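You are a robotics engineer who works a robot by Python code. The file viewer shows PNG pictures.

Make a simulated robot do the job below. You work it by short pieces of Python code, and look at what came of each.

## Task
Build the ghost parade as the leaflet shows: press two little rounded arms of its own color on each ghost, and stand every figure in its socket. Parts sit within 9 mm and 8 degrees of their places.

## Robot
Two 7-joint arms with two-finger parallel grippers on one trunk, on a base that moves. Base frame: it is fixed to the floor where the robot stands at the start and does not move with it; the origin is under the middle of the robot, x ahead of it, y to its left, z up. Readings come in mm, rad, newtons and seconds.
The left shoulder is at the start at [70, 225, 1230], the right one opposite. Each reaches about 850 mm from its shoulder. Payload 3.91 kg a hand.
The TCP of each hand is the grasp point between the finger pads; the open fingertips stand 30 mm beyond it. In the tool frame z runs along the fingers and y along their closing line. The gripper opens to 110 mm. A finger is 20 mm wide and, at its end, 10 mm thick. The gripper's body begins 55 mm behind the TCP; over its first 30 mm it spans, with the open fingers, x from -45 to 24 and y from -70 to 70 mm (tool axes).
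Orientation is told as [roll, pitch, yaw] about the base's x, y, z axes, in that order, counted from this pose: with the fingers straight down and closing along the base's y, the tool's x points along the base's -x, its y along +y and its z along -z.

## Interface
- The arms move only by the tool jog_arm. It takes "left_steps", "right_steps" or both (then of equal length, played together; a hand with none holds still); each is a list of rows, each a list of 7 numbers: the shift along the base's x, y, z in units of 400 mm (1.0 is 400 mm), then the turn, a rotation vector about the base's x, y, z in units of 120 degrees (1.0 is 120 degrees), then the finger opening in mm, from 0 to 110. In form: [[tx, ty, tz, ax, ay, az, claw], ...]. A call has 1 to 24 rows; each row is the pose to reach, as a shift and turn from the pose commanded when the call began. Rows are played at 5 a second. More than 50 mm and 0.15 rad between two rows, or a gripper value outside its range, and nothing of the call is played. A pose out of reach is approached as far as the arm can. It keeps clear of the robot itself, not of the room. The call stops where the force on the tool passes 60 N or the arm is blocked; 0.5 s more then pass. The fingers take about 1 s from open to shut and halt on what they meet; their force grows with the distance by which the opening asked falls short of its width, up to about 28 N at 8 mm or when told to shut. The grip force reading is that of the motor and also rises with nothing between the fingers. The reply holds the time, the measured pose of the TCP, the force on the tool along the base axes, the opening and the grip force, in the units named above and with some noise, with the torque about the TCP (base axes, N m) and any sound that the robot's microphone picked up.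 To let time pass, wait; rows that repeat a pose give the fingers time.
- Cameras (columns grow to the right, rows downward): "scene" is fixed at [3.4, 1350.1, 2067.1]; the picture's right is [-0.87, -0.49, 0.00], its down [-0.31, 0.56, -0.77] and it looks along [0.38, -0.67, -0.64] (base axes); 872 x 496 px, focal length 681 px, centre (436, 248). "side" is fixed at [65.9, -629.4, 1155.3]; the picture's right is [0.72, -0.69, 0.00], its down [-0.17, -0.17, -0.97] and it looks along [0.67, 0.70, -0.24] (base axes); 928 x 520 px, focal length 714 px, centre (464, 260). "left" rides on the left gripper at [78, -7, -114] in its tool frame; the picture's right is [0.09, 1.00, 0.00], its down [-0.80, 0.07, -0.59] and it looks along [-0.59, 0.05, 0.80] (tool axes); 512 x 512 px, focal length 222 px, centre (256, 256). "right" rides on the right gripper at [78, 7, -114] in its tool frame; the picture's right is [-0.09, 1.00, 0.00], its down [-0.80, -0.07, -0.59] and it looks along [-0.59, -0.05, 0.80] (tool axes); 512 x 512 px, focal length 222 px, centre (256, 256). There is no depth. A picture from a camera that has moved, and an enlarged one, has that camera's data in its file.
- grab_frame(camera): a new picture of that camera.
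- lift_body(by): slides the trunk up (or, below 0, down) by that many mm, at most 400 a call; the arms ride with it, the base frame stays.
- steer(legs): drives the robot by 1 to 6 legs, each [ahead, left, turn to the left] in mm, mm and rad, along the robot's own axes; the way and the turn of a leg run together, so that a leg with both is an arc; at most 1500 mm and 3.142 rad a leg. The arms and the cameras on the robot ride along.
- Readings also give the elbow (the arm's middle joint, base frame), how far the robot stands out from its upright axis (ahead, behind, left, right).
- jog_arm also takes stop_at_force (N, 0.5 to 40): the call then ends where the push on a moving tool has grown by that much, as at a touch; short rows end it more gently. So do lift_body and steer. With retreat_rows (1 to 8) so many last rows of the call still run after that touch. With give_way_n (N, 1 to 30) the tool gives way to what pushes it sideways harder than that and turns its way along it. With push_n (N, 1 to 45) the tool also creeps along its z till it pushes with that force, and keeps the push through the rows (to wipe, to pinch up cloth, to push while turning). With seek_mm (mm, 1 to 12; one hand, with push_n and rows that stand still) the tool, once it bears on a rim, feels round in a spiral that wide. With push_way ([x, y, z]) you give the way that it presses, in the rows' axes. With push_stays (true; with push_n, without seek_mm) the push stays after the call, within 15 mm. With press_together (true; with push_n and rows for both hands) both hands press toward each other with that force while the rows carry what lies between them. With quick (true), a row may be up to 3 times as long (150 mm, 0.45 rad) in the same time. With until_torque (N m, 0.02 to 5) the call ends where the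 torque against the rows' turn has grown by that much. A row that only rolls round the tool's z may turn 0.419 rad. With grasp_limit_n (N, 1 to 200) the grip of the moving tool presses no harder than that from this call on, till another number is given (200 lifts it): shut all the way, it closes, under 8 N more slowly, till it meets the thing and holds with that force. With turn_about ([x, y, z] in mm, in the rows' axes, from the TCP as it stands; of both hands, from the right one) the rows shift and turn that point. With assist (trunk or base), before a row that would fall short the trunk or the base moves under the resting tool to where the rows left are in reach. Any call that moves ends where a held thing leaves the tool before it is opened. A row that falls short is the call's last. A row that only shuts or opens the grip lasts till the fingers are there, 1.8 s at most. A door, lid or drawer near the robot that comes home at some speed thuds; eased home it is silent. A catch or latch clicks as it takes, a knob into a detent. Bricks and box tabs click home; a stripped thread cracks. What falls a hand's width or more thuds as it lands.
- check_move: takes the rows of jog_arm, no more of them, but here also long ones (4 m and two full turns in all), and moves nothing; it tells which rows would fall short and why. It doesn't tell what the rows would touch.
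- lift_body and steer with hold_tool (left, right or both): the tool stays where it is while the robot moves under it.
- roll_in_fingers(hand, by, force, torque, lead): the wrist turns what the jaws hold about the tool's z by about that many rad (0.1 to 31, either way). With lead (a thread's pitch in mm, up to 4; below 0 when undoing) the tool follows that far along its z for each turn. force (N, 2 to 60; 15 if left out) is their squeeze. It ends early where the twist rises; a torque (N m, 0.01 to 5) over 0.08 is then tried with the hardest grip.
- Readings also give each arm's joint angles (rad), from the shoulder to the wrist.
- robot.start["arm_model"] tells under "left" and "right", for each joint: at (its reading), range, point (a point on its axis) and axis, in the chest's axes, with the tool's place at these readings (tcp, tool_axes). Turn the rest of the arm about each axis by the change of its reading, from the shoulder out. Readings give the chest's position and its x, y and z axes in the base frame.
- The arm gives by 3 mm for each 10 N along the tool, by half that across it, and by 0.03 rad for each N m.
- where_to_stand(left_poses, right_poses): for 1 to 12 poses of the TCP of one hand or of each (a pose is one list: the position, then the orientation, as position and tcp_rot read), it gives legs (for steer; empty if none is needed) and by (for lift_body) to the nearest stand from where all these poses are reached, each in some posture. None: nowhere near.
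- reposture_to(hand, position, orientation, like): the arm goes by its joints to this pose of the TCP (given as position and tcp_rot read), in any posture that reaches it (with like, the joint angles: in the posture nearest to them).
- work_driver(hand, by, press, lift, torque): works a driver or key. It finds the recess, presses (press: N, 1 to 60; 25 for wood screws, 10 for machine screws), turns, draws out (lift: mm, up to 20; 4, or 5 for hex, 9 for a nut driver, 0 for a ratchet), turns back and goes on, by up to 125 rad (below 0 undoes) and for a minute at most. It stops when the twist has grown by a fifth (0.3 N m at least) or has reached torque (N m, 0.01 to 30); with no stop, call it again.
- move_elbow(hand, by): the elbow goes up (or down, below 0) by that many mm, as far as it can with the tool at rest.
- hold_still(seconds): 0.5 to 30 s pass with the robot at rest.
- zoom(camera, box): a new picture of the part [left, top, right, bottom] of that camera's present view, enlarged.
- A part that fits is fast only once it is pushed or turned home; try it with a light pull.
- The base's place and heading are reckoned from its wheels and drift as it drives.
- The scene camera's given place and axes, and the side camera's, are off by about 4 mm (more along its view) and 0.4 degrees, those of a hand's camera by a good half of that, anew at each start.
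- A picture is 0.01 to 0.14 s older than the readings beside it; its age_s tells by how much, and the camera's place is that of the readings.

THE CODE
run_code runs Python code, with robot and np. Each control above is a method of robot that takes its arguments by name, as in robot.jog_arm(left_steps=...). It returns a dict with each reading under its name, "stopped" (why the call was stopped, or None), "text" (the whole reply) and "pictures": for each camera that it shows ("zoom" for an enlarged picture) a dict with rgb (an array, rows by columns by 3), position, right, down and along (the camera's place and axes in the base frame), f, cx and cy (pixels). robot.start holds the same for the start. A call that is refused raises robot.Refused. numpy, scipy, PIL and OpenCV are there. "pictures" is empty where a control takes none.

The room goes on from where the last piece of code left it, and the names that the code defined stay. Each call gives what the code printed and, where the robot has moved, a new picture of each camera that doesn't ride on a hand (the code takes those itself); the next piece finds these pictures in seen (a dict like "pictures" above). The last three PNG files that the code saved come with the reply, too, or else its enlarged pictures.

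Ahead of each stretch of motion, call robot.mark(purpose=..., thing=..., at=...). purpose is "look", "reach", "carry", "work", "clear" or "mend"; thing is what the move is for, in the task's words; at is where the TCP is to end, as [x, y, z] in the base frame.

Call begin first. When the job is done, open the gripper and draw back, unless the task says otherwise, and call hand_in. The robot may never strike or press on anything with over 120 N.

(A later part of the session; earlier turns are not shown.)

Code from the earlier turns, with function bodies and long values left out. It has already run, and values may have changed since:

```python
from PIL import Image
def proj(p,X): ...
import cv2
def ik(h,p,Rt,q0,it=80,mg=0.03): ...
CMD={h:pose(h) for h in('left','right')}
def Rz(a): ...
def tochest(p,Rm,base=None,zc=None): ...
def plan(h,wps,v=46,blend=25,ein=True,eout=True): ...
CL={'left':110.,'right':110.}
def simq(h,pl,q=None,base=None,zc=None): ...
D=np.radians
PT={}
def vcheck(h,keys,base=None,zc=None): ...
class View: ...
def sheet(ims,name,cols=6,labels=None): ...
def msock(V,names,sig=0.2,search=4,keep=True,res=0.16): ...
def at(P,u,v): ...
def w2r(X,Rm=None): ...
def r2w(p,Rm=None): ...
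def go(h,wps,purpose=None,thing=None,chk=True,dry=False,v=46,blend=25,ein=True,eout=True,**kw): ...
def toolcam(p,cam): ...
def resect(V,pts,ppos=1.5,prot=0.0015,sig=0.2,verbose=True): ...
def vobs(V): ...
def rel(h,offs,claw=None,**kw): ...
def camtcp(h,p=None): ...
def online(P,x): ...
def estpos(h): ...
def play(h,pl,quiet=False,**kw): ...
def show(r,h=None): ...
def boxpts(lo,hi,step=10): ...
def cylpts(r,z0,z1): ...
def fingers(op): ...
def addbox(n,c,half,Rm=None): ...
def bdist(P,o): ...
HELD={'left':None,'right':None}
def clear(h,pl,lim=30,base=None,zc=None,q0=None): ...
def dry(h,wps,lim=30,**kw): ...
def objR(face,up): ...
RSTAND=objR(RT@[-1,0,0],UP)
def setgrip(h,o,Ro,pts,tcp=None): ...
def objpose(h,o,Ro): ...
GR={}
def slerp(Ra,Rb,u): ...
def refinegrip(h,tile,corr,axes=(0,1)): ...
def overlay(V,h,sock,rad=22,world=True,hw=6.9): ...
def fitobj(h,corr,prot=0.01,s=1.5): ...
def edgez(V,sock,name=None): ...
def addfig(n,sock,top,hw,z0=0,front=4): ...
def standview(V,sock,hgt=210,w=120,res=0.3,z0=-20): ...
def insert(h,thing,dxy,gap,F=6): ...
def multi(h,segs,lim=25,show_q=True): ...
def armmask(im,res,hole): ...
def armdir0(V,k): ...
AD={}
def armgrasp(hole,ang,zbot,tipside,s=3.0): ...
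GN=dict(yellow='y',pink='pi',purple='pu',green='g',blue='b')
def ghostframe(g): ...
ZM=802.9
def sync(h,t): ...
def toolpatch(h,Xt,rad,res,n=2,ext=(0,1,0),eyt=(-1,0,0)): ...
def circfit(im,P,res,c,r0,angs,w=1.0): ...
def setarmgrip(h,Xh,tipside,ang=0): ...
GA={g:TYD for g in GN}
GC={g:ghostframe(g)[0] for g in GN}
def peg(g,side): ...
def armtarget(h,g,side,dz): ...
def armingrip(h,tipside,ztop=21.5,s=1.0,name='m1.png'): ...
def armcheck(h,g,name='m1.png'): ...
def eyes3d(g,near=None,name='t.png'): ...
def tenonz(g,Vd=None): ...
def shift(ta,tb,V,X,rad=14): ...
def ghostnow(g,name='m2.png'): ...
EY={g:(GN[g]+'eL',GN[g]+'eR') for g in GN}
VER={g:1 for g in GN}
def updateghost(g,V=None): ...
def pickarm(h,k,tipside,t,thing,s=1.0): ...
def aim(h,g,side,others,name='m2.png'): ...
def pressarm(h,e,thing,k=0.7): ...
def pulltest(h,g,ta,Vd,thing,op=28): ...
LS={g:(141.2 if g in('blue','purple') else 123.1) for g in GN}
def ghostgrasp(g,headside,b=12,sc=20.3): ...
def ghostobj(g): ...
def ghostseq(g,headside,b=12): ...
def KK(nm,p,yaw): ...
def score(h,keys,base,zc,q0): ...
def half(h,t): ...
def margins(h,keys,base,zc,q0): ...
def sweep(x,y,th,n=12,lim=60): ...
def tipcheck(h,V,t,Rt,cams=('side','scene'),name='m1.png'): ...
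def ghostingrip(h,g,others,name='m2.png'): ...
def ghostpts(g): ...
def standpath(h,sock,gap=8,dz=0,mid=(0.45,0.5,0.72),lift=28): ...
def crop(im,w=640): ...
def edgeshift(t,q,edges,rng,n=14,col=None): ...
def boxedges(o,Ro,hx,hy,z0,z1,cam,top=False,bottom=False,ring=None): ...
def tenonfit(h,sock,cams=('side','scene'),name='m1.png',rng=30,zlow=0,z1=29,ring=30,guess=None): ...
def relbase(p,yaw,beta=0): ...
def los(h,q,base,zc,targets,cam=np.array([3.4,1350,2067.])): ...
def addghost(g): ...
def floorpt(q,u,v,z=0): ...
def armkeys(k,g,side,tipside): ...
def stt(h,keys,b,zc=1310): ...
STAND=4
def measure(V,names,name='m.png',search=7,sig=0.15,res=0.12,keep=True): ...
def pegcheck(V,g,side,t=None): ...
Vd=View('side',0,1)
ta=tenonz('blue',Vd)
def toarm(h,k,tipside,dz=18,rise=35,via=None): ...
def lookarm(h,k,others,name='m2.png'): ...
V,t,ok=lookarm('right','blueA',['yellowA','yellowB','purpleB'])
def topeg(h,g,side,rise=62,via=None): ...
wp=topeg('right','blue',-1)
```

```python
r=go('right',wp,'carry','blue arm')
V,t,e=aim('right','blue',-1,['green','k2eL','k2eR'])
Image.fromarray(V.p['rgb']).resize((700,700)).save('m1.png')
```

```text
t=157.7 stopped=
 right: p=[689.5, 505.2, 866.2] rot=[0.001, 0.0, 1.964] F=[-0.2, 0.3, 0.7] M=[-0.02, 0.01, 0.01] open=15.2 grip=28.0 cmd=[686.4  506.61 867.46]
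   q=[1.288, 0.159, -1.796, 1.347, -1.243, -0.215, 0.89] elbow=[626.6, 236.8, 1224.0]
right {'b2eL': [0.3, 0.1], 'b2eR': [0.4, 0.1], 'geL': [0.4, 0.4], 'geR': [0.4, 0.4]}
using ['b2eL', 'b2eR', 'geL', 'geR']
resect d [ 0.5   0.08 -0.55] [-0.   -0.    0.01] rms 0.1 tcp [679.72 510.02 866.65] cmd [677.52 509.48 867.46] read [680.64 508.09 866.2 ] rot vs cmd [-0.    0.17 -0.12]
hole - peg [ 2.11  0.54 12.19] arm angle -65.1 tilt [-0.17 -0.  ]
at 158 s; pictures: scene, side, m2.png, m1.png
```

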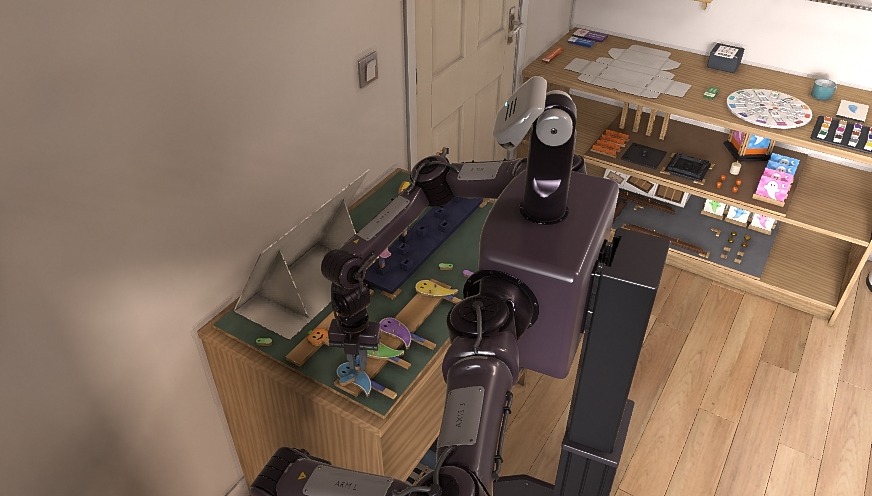

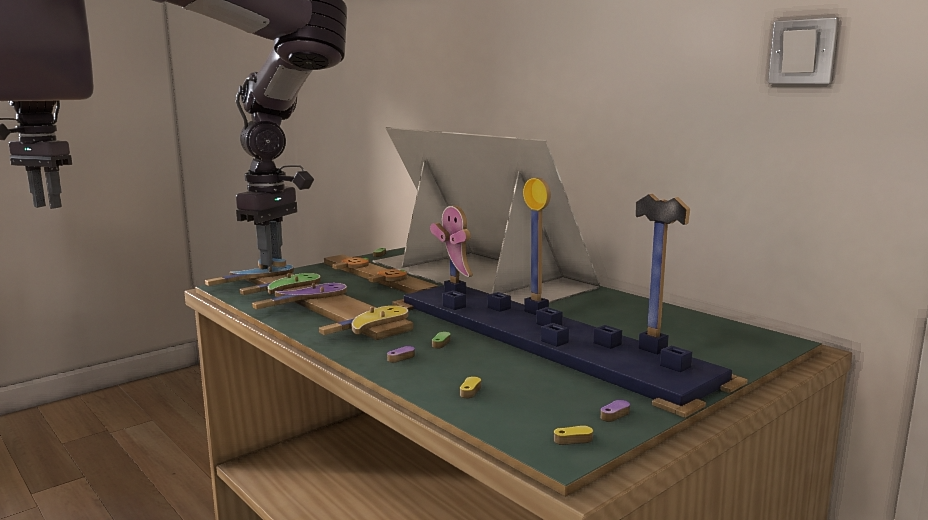

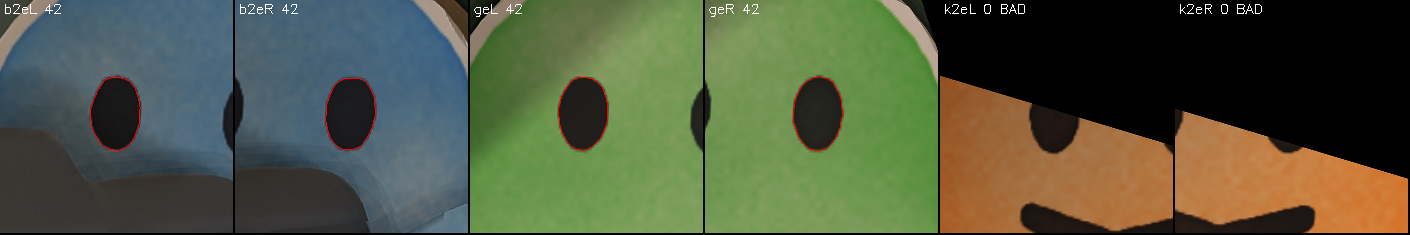

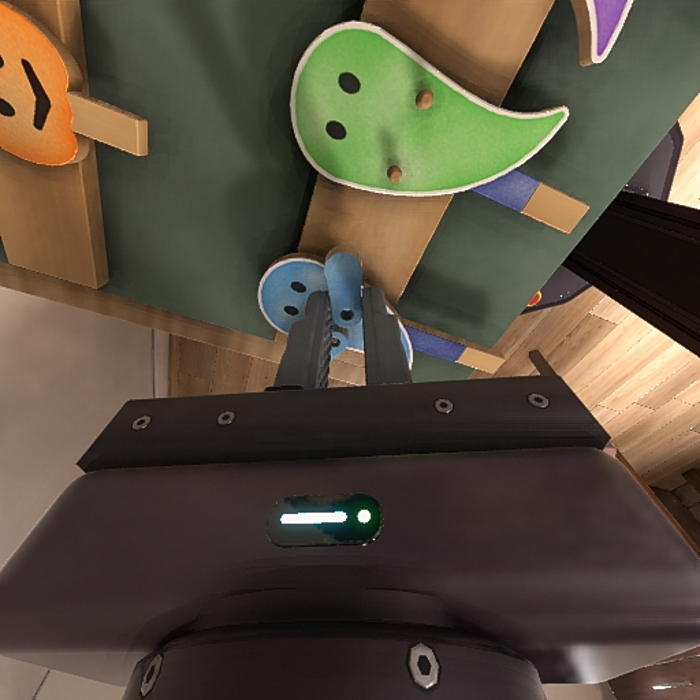

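```python
def pressandtest(h,g,e,thing,k=0.8):
    r=pressarm(h,e,thing,k)
    if 'snap' not in r['text']: print('NO SNAP'); return False
    Vd=View('side',0,1); ta=tenonz(g,Vd); ok=pulltest(h,g,ta,Vd,thing)
    Image.fromarray(tenonz(g,Vd)['rgb']).save('m1.png'); return ok
ok=pressandtest('right','blue',e,'blue arm'); print(ok)
```

```text
t=160.4 stopped=stopped in row 10 (right hand): the force on the tool changed by as much as was asked; the commanded pose now 
 right: p=[688.9, 506.2, 855.8] rot=[0.001, 0.002, 1.964] F=[0.3, 0.0, 1.8] M=[-0.08, -0.01, -0.03] open=15.2 grip=28.3 cmd=[688.9 506.2 855.8]
   q=[1.267, 0.148, -1.808, 1.321, -1.223, -0.225, 0.873] elbow=[621.6, 239.1, 1219.1]
  EXTRA: ['heard: snap']
went down 11.1 of 12.2
pull: tenon moved (right, up) [-0.6  4. ] F [-0.8, 0.3, 0.3]
set down F [-0.7, -0.6, 3.6]
True
at 163 s; pictures: scene, side, m1.png
```

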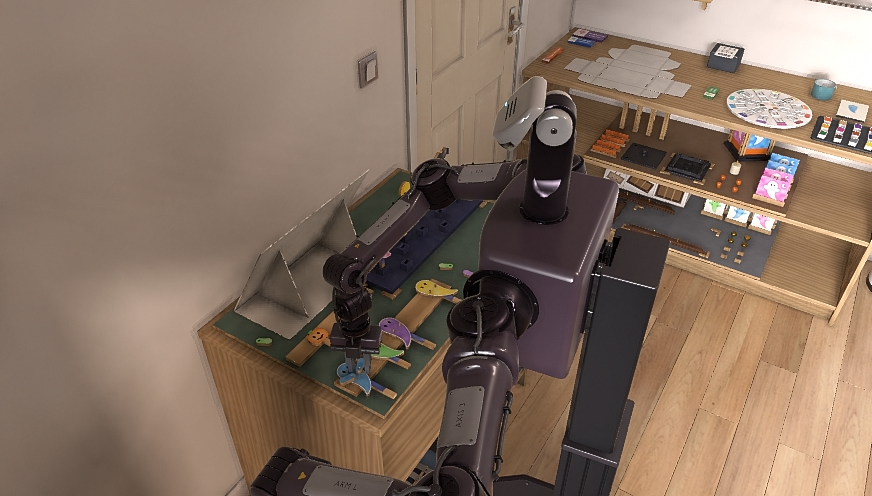

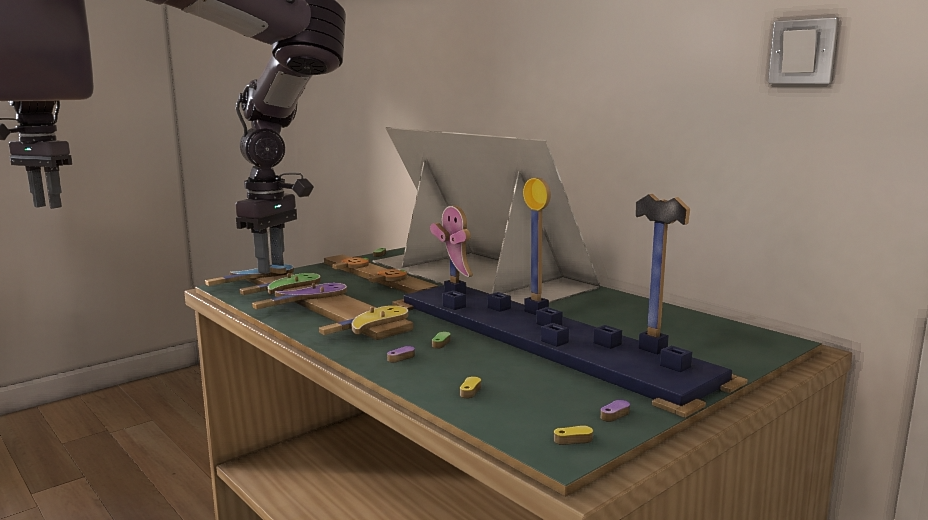

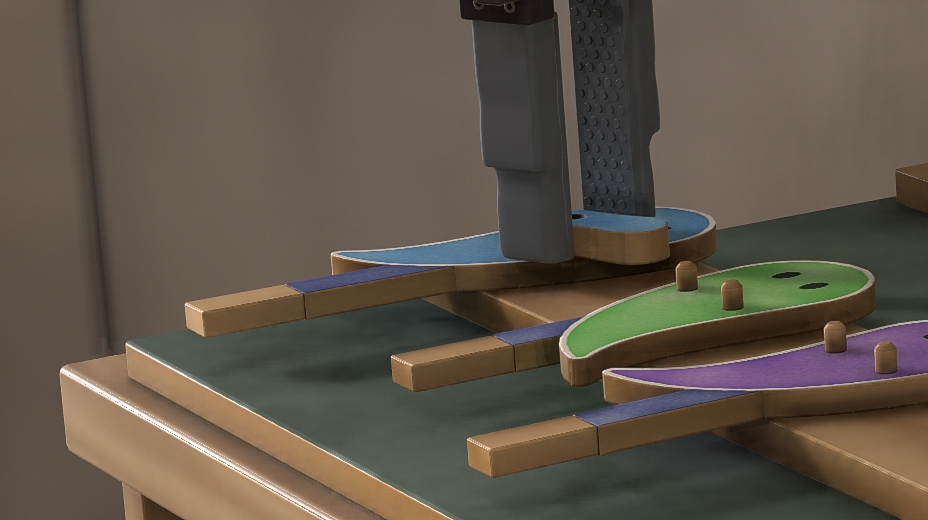

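```python
def toghost(h,g,rise=30):
    X,Rw=r2w(*CMD[h]); pg,Rg=ghostgrasp(g,False)
    return [(X+[0,0,rise],Rw,30,14),(pg-Rg[:,2]*42,Rg,66,12),(pg-Rg[:,2]*24,Rg,66)]
def carrypath(X,Rw,ph,Rh,fr=0.3,xm=705,zm=None):
    pm=np.array([xm,ph[1]+(X[1]-ph[1])*0.42,zm or ph[2]-25])
    return [(X+[0,0,48],Rw,0,20),(pm,slerp(Rw,Rh,fr),0,70),(ph+[-68,4,16],slerp(Rw,Rh,0.85),0,35),(ph+[-14,0,12],Rh,0,12),(ph,Rh,0)]
def simghost(h,g,**kw):
    pg,Rg=ghostgrasp(g,False); o_,Ro_=ghostobj(g); g0,h0=GR.get(h),HELD[h]
    w1=toghost(h,g); HELD[h]=None; c0,cl0=CMD[h],CL[h]
    pl=plan(h,[(*w2r(x[0],x[1]),*x[2:]) for x in w1+[(pg,Rg,62)]]); clear(h,pl,25); q,_=simq(h,pl)
    setgrip(h,o_,Ro_,ghostpts(g),(pg,Rg)); ph,Rh=objpose(h,PT['S'+g]+[0,0,9],RSTAND); w2=carrypath(pg,Rg,ph,Rh,**kw)+[(ph-[0,0,29],Rh,0)]
    CMD[h]=w2r(pg,Rg); pl2=plan(h,[(*w2r(x[0],x[1]),*x[2:]) for x in w2]); clear(h,pl2,30,q0=q); a,Ra=GR[h]
    for x in pl2[::2]:
        q,er=ik(h,*tochest(x[0],x[1]),q,mg=0.005); print(r2w(x[0]).round(),'tenon',r2w(x[0]+x[1]@a).round(),q,round(er,3))
    CMD[h],CL[h]=c0,cl0; HELD[h]=h0; GR[h]=g0
    print(vcheck(h,[('',*w2r(x[0],x[1])) for x in w1+[(pg,Rg)]+w2]))
simghost('right','blue')
```

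```text
rows 18 clear: {'fing-lying': (-15, 17), 'fing-cab': (11, 17)} q_end [ 1.16 -0.06 -1.6   0.72 -1.39 -0.1   2.49]
  rows 17 clear: {'held-Sblue': (-7, 16), 'held-plate': (0, 16), 'held-pinkarms': (2, 16), 'fing-lying': (5, 0), 'held-lying': (6, 0), 'held-pinkbody': (9, 15), 'fing-moonhead': (17, 15), 'held-moonstick': (18, 15), 'held-moonhead': (18, 15), 'held-cab': (19, 16), 'fing-moonstick': (25, 16), 'held-pinkhead': (26, 15)} q_end [ 0.85  1.36 -1.91  1.75  0.92 -0.44  1.35]
[714. 522. 868.] tenon [566. 530. 842.] [ 1.19 -0.03 -1.57  0.8  -1.43 -0.11  2.54] 0.0
[712. 454. 914.] tenon [568. 462. 870.] [ 1.25  0.31 -1.54  1.33 -1.46 -0.2   2.73] 0.0
[709. 367. 942.] tenon [574. 374. 875.] [ 1.26  0.64 -1.52  1.71 -1.44 -0.33  2.76] 0.0
[707. 280. 968.] tenon [586. 286. 878.] [ 1.26  0.99 -1.51  1.99 -1.34 -0.46  2.66] 0.0
[711. 208. 986.] tenon [620. 213. 866.] [ 1.2   1.36 -1.53  2.19 -0.96 -0.66  2.35] 0.0
[718. 150. 999.] tenon [663. 153. 859.] [ 1.06  1.65 -1.65  2.26 -0.23 -0.71  1.8 ] 0.0
[ 727.   94. 1012.] tenon [712.  94. 862.] [ 0.93  1.72 -1.81  2.17  0.46 -0.53  1.41] 0.0
[ 783.   80. 1007.] tenon [809.  78. 858.] [ 0.89  1.48 -1.88  1.89  0.86 -0.44  1.31] 0.0
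[793.  80. 969.] tenon [819.  78. 821.] [ 0.85  1.36 -1.9   1.75  0.92 -0.44  1.35] 0.0
every row is in reach
at 163 s; pictures: scene, side
```

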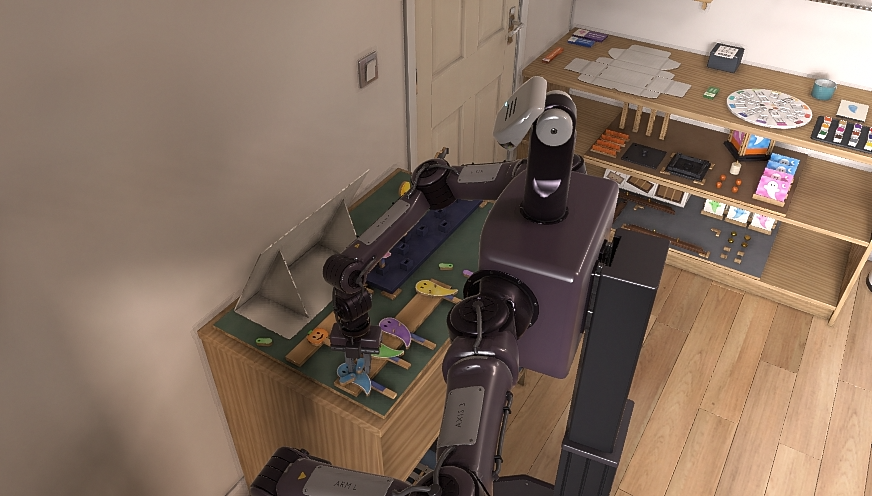

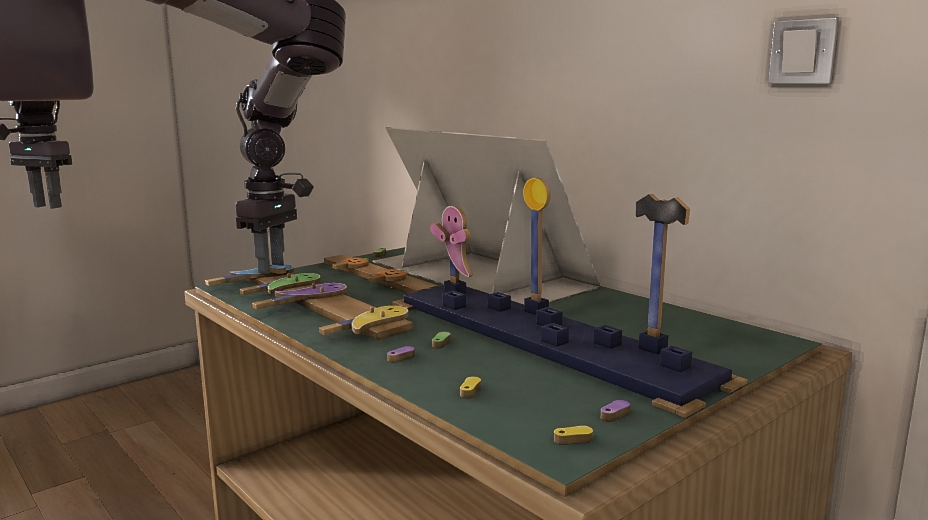

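```python
def lookghost(h,g,others,name='m2.png'):
    V,t,Rt,c,ang,a2,im=ghostingrip(h,g,others,name)
    VER[g]+=1; new=(f'{GN[g]}{VER[g]}eL',f'{GN[g]}{VER[g]}eR'); v=Rz(D(a2))@[0,np.linalg.norm(PT[EY[g][0]]-PT[EY[g][1]])/2,0]
    PT[new[0]],PT[new[1]]=c+v,c-v; EY[g]=new; GC[g]=c; GA[g]=(2*a2+ang)/3 if abs(a2-ang)<1.2 else ang
    sheet([im,V.p['rgb']],'m1.png',2); return V,t,Rt
wp=toghost('right','blue'); r=go('right',wp,'reach','blue ghost')
V,t,Rt=lookghost('right','blue',['green','purple'])
pg,Rg=ghostgrasp('blue',False); print('target',pg-Rg[:,2]*24)
tipcheck('right',V,t,Rt,name='m3.png')
```

```text
t=167.3 stopped=
 right: p=[726.9, 516.4, 867.4] rot=[-0.002, 0.206, -0.057] F=[0.5, 0.5, 0.0] M=[-0.02, -0.01, -0.01] open=66.3 grip=0.1 cmd=[728.12 518.9  868.81]
   q=[1.316, -0.03, -1.855, 0.894, -1.29, 0.15, 2.672] elbow=[622.1, 295.0, 1236.7]
right {'geL': [-0.2, 0.5], 'geR': [-0.2, 0.6], 'pueL': [-0.3, 1.0], 'pueR': [-0.3, 1.1], 'b2eL': [-0.0, -0.6], 'b2eR': [-0.0, -0.5]}
resect d [-0.05  0.37 -0.72] [-0.   -0.01 -0.02] rms 0.09 tcp [717.8  521.3  866.72] cmd [719.18 522.01 868.81] read [717.97 519.5  867.4 ] rot vs cmd [-0.15 -0.23 -0.02]
blue moved [ 0.23 -1.37  0.  ] eyes angle -2.92 stick angle -3.2 width 13.8
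target [719.41 520.61 868.81]
at 167 s; pictures: scene, side, m2.png, m1.png, m3.png
```

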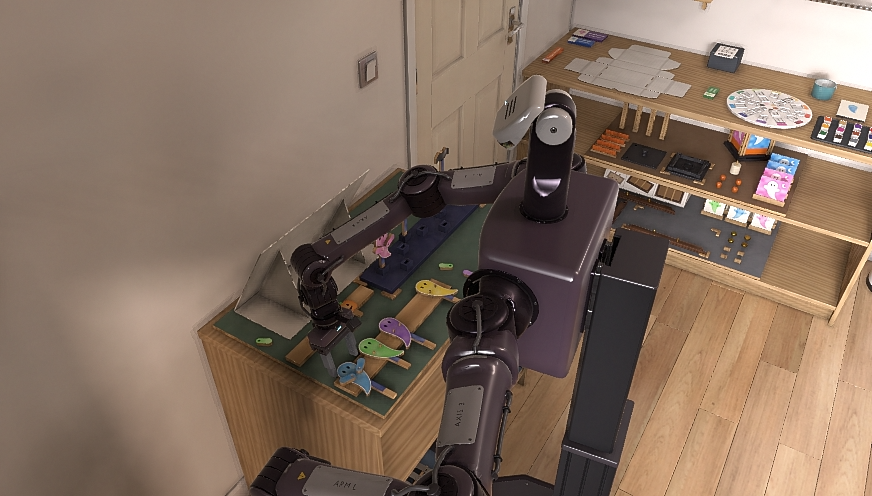

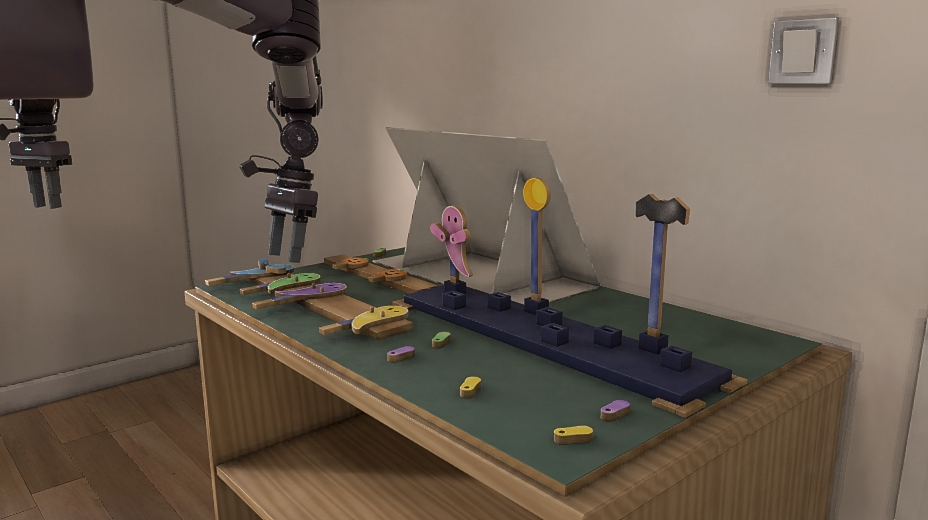

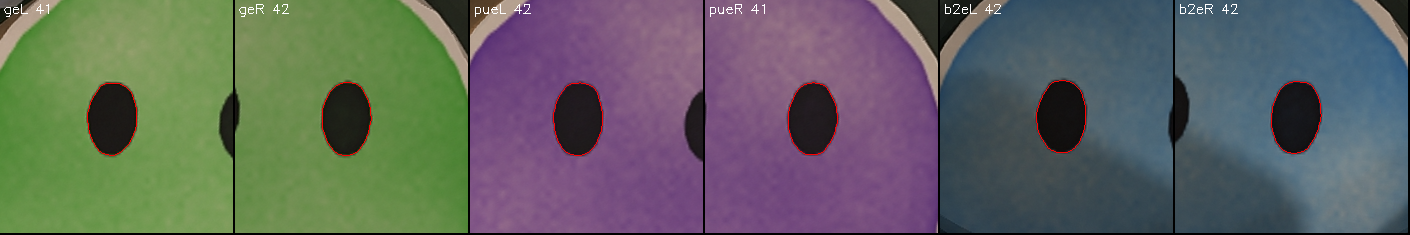

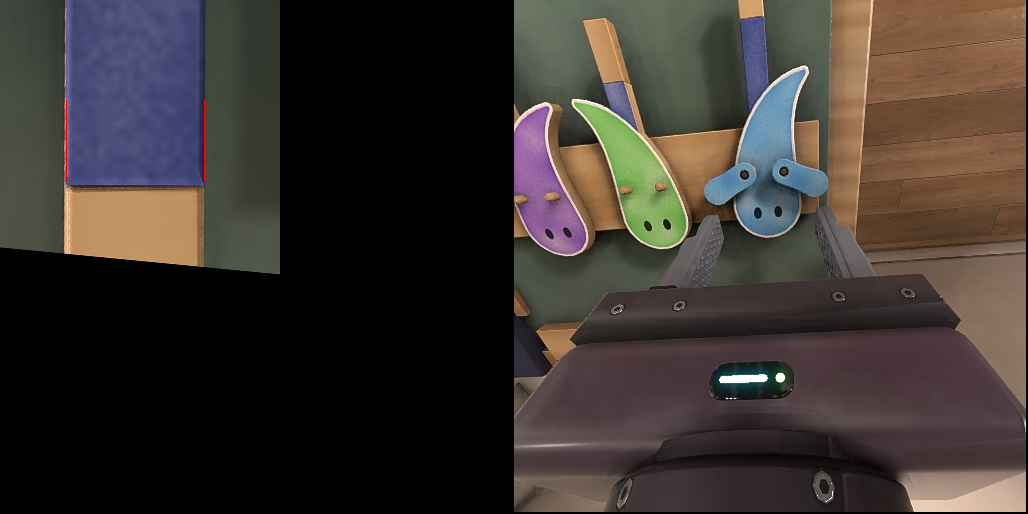

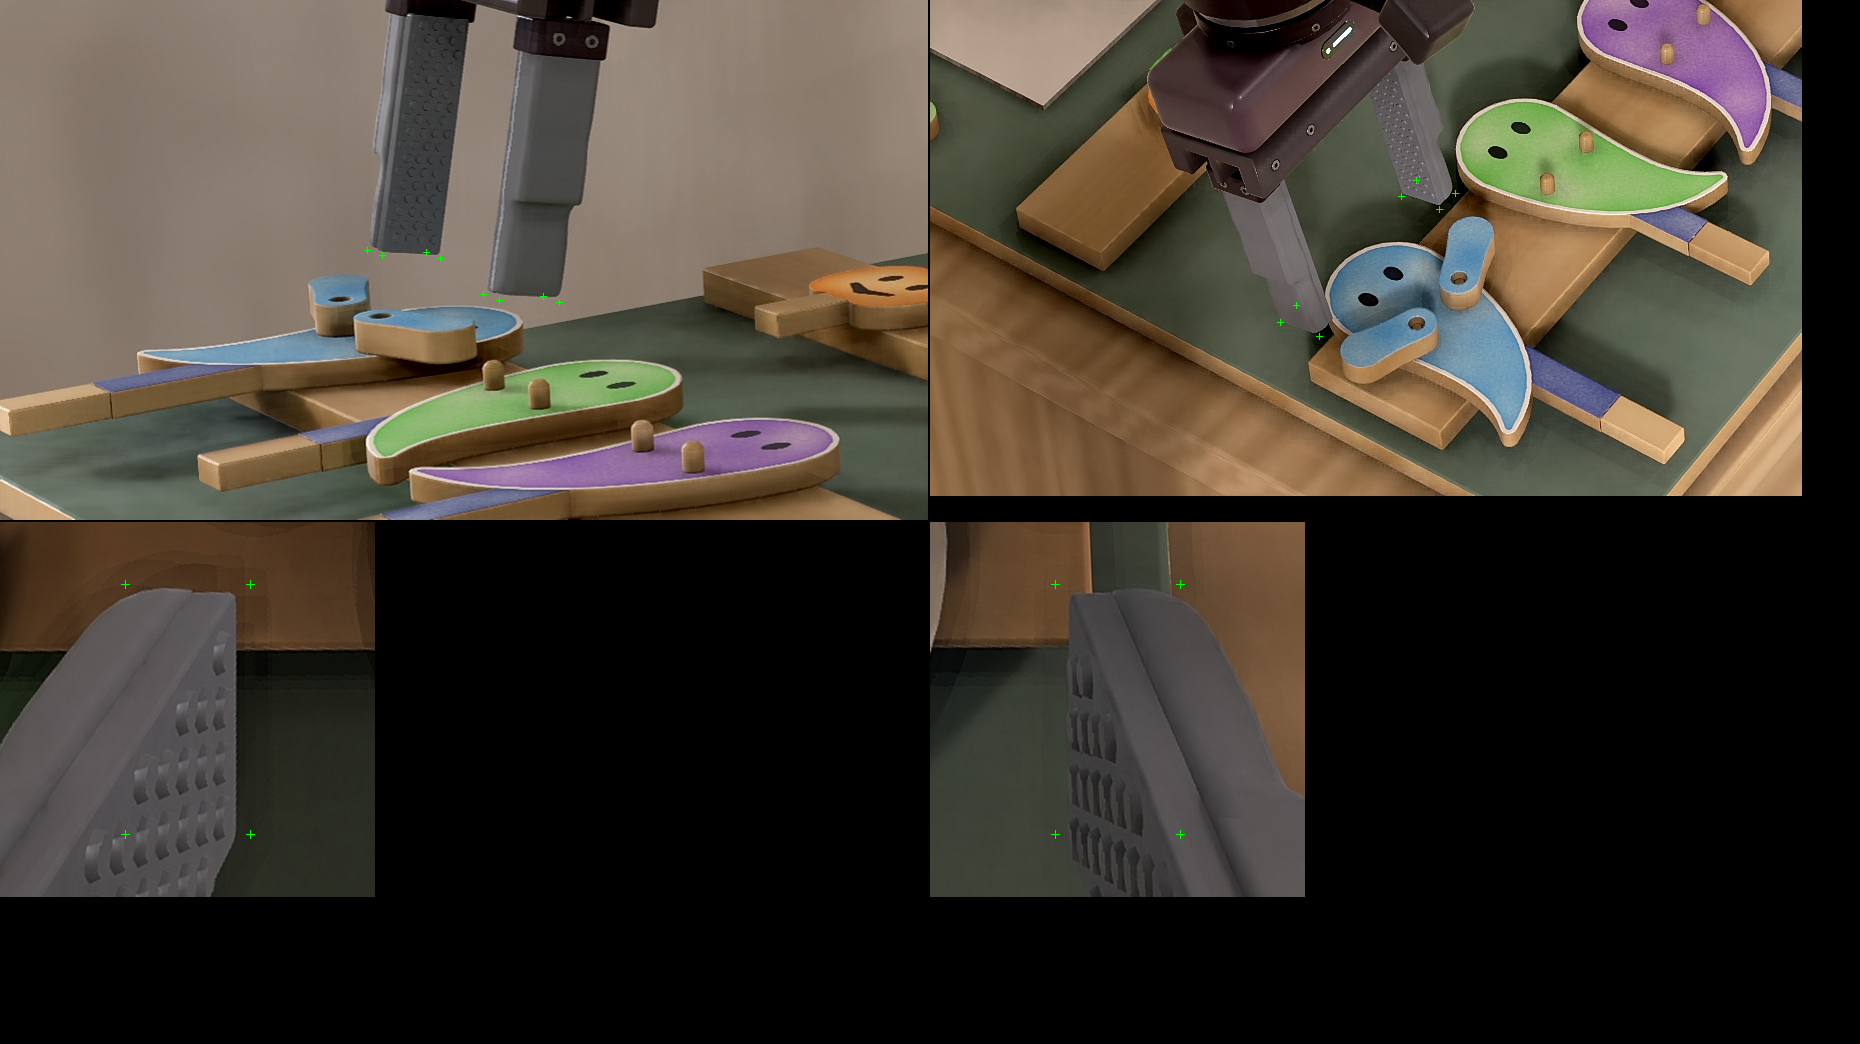

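```python
def truept(V,t,Rt,X):
    q0=V.cal(); uv=proj(q0,X); qt=toolcam(V.p,V.cam); q=dict(q0); q['position']=t+Rt@qt['position']
    for k in('right','down','along'): q[k]=Rt@qt[k]
    return floorpt(q,*uv,X[2])
def ghostingrip(h,g,others,name='m2.png'):
    V=View(h,STAND); names=[k for x in others for k in (EY[x] if x in EY else [x])]
    eyes=[k for k in names if k[0]!='S']; o=measure(V,eyes+list(EY[g]),name,5,0.12,keep=False)
    for k in eyes:
        if k in o: V.obs(k,o[k],0.12)
    if len(eyes)<len(names): msock(V,[k for k in names if k[0]=='S'],0.25,4)
    t,Rt=resect(V,vobs(V)); T=lambda X:truept(V,t,Rt,X)
    a,b=T(o[EY[g][0]]),T(o[EY[g][1]]); c=(a+b)/2; v=a-b; ang=np.degrees(np.arctan2(-v[0],v[1]))
    Rg_=Rz(D(GA[g])); X=(o[EY[g][0]]+o[EY[g][1]])/2+Rg_@[-(LS[g]-35),0,0]
    im,P=V.patch(X,14,0.1,Rg_@[0,-1,0],Rg_@[-1,0,0],n=2); f=im.astype(float); pr=(f[120:165,:,2]-f[120:165,:,0]).mean(0)
    gr=np.gradient(cv2.GaussianBlur(pr.reshape(-1,1),(0,0),2).ravel()); l=30+gr[30:110].argmax(); rr=170+gr[170:250].argmin()
    Xs=T(at(P,(l+rr)/2+0.5,142)); u=c-Xs; a2=np.degrees(np.arctan2(u[1],u[0]))
    for x in(l,rr): cv2.line(im,(int(x),100),(int(x),180),(255,0,0),1)
    print(g,'moved',(c-GC[g]).round(2),'eyes angle',round(ang,2),'stick angle',round(a2,2),'width',(rr-l)/10)
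    return V,t,Rt,c,ang,a2,im
V,t,Rt=lookghost('right','blue',['green','purple'])
def pickghost(h,g,t,others,zoff=1.0,k=0.7):
    pg,Rg=ghostgrasp(g,False); err=t+[0,0,zoff]-r2w(CMD[h][0]); tg=pg-k*err+[0.3,0,0.2]; print('err',err)
    r=go(h,[(tg-Rg[:,2]*12,Rg,64,3),(tg,Rg,62)],'reach',g+' ghost',v=9,stop_at_force=6)
    if r['stopped']: return None
    V,t,Rt=lookghost(h,g,others); pg,Rg=ghostgrasp(g,False); d=pg-t-[0,0,zoff]; print('left to go',d)
    if np.abs(d).max()>3: return None
    rel(h,[[max(d[0],0)*0.7,d[1]*0.8,0]],0)
    V,t,Rt=lookghost(h,g,others); o_,Ro_=ghostobj(g); setgrip(h,o_,Ro_,ghostpts(g),(t,Rt)); print(GR[h]); return V
V=pickghost('right','blue',t,['green','purple'])
```

```text
right {'geL': [-0.2, 0.5], 'geR': [-0.2, 0.6], 'pueL': [-0.3, 1.0], 'pueR': [-0.3, 1.1], 'b3eL': [-0.3, 0.8], 'b3eR': [-0.2, 0.8]}
resect d [-0.05  0.37 -0.72] [-0.   -0.01 -0.02] rms 0.09 tcp [717.8  521.3  866.72] cmd [719.18 522.01 868.81] read [717.97 519.5  867.4 ] rot vs cmd [-0.15 -0.23 -0.02]
blue moved [-0.01  0.67 -0.  ] eyes angle -2.89 stick angle -3.21 width 13.9
err [-1.38 -0.71 -1.09]
t=169.2 stopped=
 right: p=[723.4, 517.2, 844.7] rot=[-0.002, 0.215, -0.057] F=[0.1, 0.5, 0.7] M=[0.01, -0.02, 0.02] open=66.3 grip=0.0 cmd=[724.63 518.96 846.3 ]
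   q=[1.272, -0.056, -1.874, 0.829, -1.26, 0.154, 2.641] elbow=[615.0, 301.3, 1222.8]
right {'geL': [0.9, -1.3], 'geR': [0.9, -1.4], 'pueL': [0.9, -1.9], 'pueR': [0.8, -2.1], 'b4eL': [0.7, -0.6], 'b4eR': [0.8, -0.7]}
resect d [ 0.51 -0.97  0.7 ] [0.01 0.01 0.01] rms 0.04 tcp [713.57 520.78 844.49] cmd [715.68 522.05 846.3 ] read [714.47 520.28 844.7 ] rot vs cmd [0.01 0.26 0.14]
blue moved [-0.1   0.06 -0.  ] eyes angle -2.85 stick angle -3.16 width 14.1
left to go [ 0.75  0.84 -0.16]
t=170.6 stopped=
 right: p=[723.7, 517.9, 844.8] rot=[0.001, 0.21, -0.058] F=[0.7, 0.2, 2.2] M=[0.04, -0.02, -0.01] open=50.4 grip=28.0 cmd=[725.15 519.63 846.3 ]
   q=[1.271, -0.059, -1.874, 0.822, -1.26, 0.152, 2.639] elbow=[614.5, 304.7, 1222.9]
right {'geL': [0.9, -1.4], 'geR': [0.9, -1.5], 'pueL': [0.9, -2.0], 'pueR': [0.9, -2.1], 'b5eL': [1.4, -0.8], 'b5eR': [1.3, -0.8]}
resect d [ 0.67 -1.    0.54] [0.01 0.01 0.02] rms 0.08 tcp [714.32 521.66 844.25] cmd [716.2  522.72 846.3 ] read [714.76 520.98 844.8 ] rot vs cmd [0.01 0.12 0.15]
blue moved [0.45 0.05 0.  ] eyes angle -3.34 stick angle -3.58 width 14.0
(array([139.24,   1.41,  55.84]), array([[ 0.21,  0.01, -0.98],
       [ 0.  , -1.  , -0.01],
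       [-0.98,  0.  , -0.21]]))
at 171 s; pictures: scene, side, m2.png, m1.png
```

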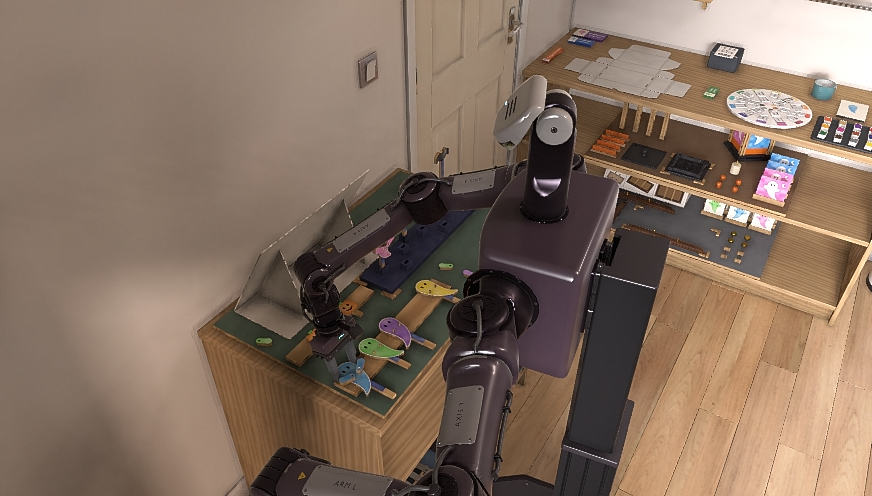

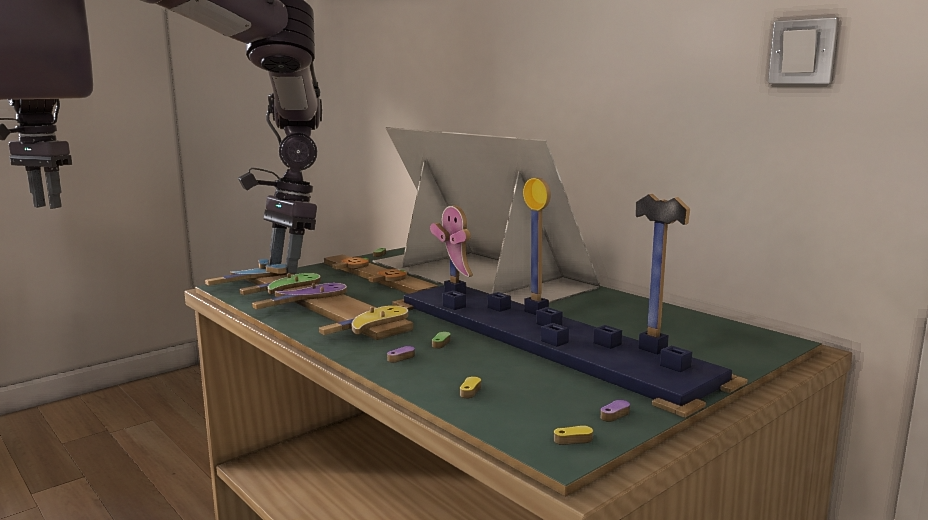

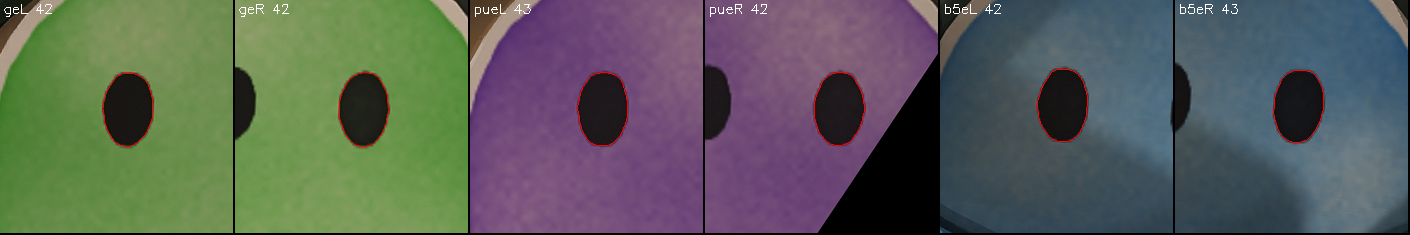

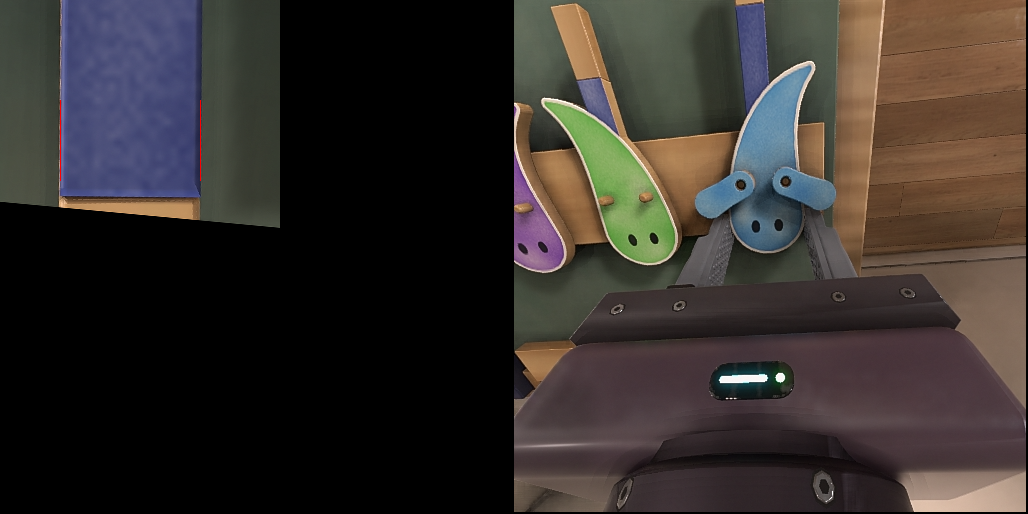

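```python
X,Rw=r2w(*CMD['right']); ph,Rh=objpose('right',PT['Sblue']+[0,0,9],RSTAND); ph=ph-1.0*Rh[:,2]
wp=carrypath(X,Rw,ph,Rh); dry('right',wp,20)
r=go('right',wp,'carry','blue ghost')
e=tenonfit('right','Sblue')
Image.fromarray(View('right',STAND).p['rgb']).save('m2.png')
```

```text
17 every row is in reach
  rows 17 clear: {'fing-lying': (5, 0), 'held-lying': (7, 0), 'held-pinkarms': (7, 16), 'held-Sblue': (9, 16), 'held-pinkbody': (9, 16), 'fing-moonhead': (17, 16), 'held-moonstick': (19, 16), 'held-moonhead': (19, 16)} q_end [ 1.23  1.41 -2.25  1.83  0.9  -0.48  1.36]
t=174.3 stopped=
 right: p=[797.8, 74.1, 997.2] rot=[-0.044, -1.356, -0.007] F=[0.5, -0.2, -0.1] M=[0.03, 0.0, 0.0] open=50.4 grip=28.0 cmd=[799.54  76.08 998.1 ]
   q=[1.206, 1.428, -2.232, 1.85, 0.899, -0.468, 1.344] elbow=[414.4, -49.3, 1279.4]
side tenon [-4.75 -5.75] socket [ 1.5  -0.25]
scene tenon [-2.5 -0.5] socket [ 0.5 -0.5]
shift [0.13 2.19 1.03] res px [ 0.3 -0.3  0.3  0.8] tenon end - socket [-3.34  0.33  8.77]
at 174 s; pictures: scene, side, m1.png, m2.png
```

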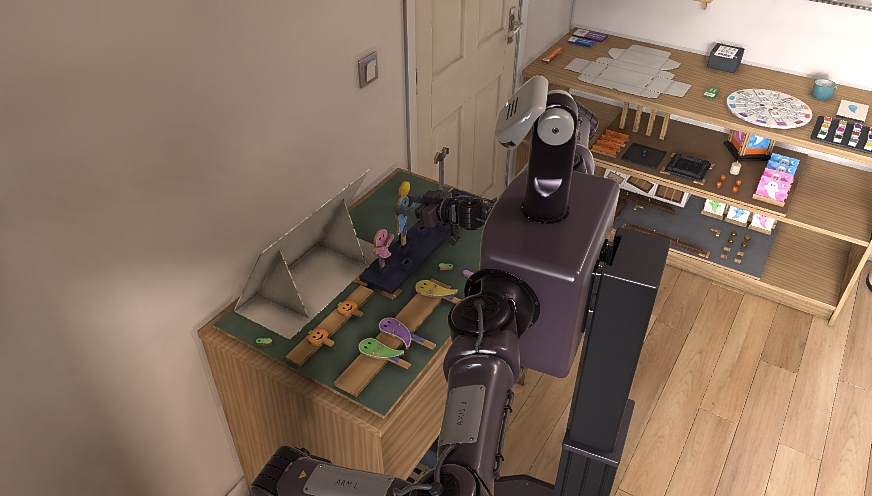

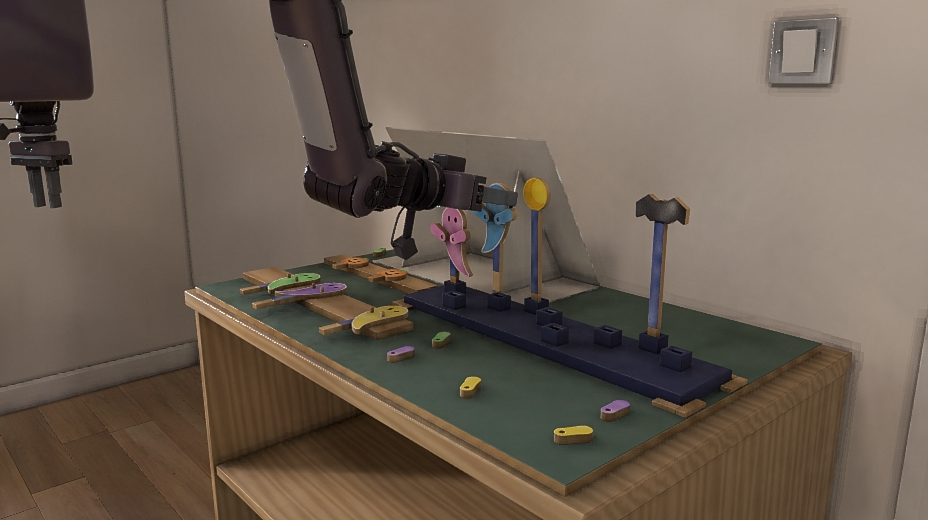

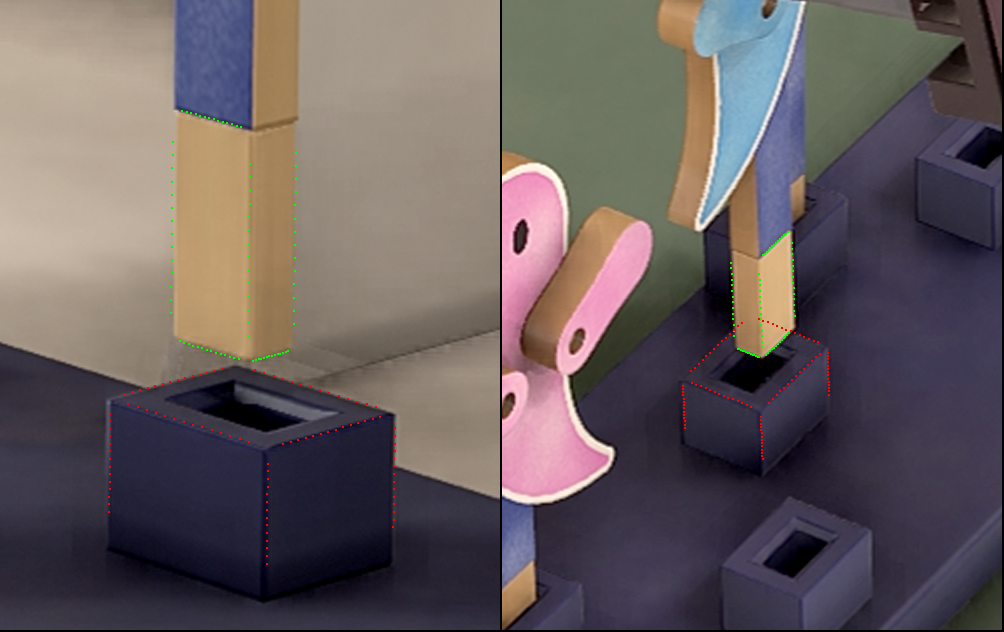

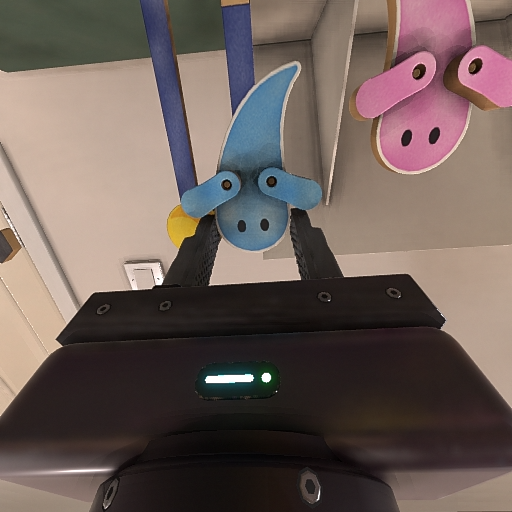

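```python
def seat(h,sock,thing,e,k=0.9,**kw):
    if np.hypot(*e[:2])>1.6:
        d=np.r_[-k*e[:2],-(e[2]-3)]; robot.mark(purpose='carry',thing=thing,at=[float(x) for x in CMD[h][0]+d-[0,0,23]])
        rel(h,[d*[1,1,0.55],d],quiet=True); e=tenonfit(h,sock,**kw)
        if np.hypot(*e[:2])>1.8: print('still off'); return None
    r=insert(h,thing,-0.8*e[:2],e[2])
    Vd=View('side',0,1); z=edgez(Vd,sock); print('paint edge',z)
    sheet([standview(Vd,sock,180),standview(View('scene',0,1),sock,180)],'m2.png',2); return z
z=seat('right','Sblue','blue ghost',e)
```

```text
side tenon [-1.5 -3. ] socket [ 1.5  -0.25]
scene tenon [-3.  0.] socket [0.5  0.75]
shift [0.7  1.51 0.4 ] res px [ 0.5 -0.6  0.6  1.4] tenon end - socket [ 0.44 -1.35  2.82]
t=178.1 stopped=stopped in row 12 (right hand): the force on the tool changed by as much as was asked; the commanded pose now 
 right: p=[801.2, 75.5, 967.5] rot=[-0.041, -1.362, -0.008] F=[0.3, -0.3, 0.7] M=[0.01, -0.09, 0.0] open=50.4 grip=27.4 cmd=[802.19  76.87 967.71]
   q=[1.023, 1.339, -2.11, 1.738, 0.956, -0.463, 1.365] elbow=[431.6, -43.6, 1258.7]
depth 21.8
paint edge 10.15
at 178 s; pictures: scene, side, m1.png, m2.png
```

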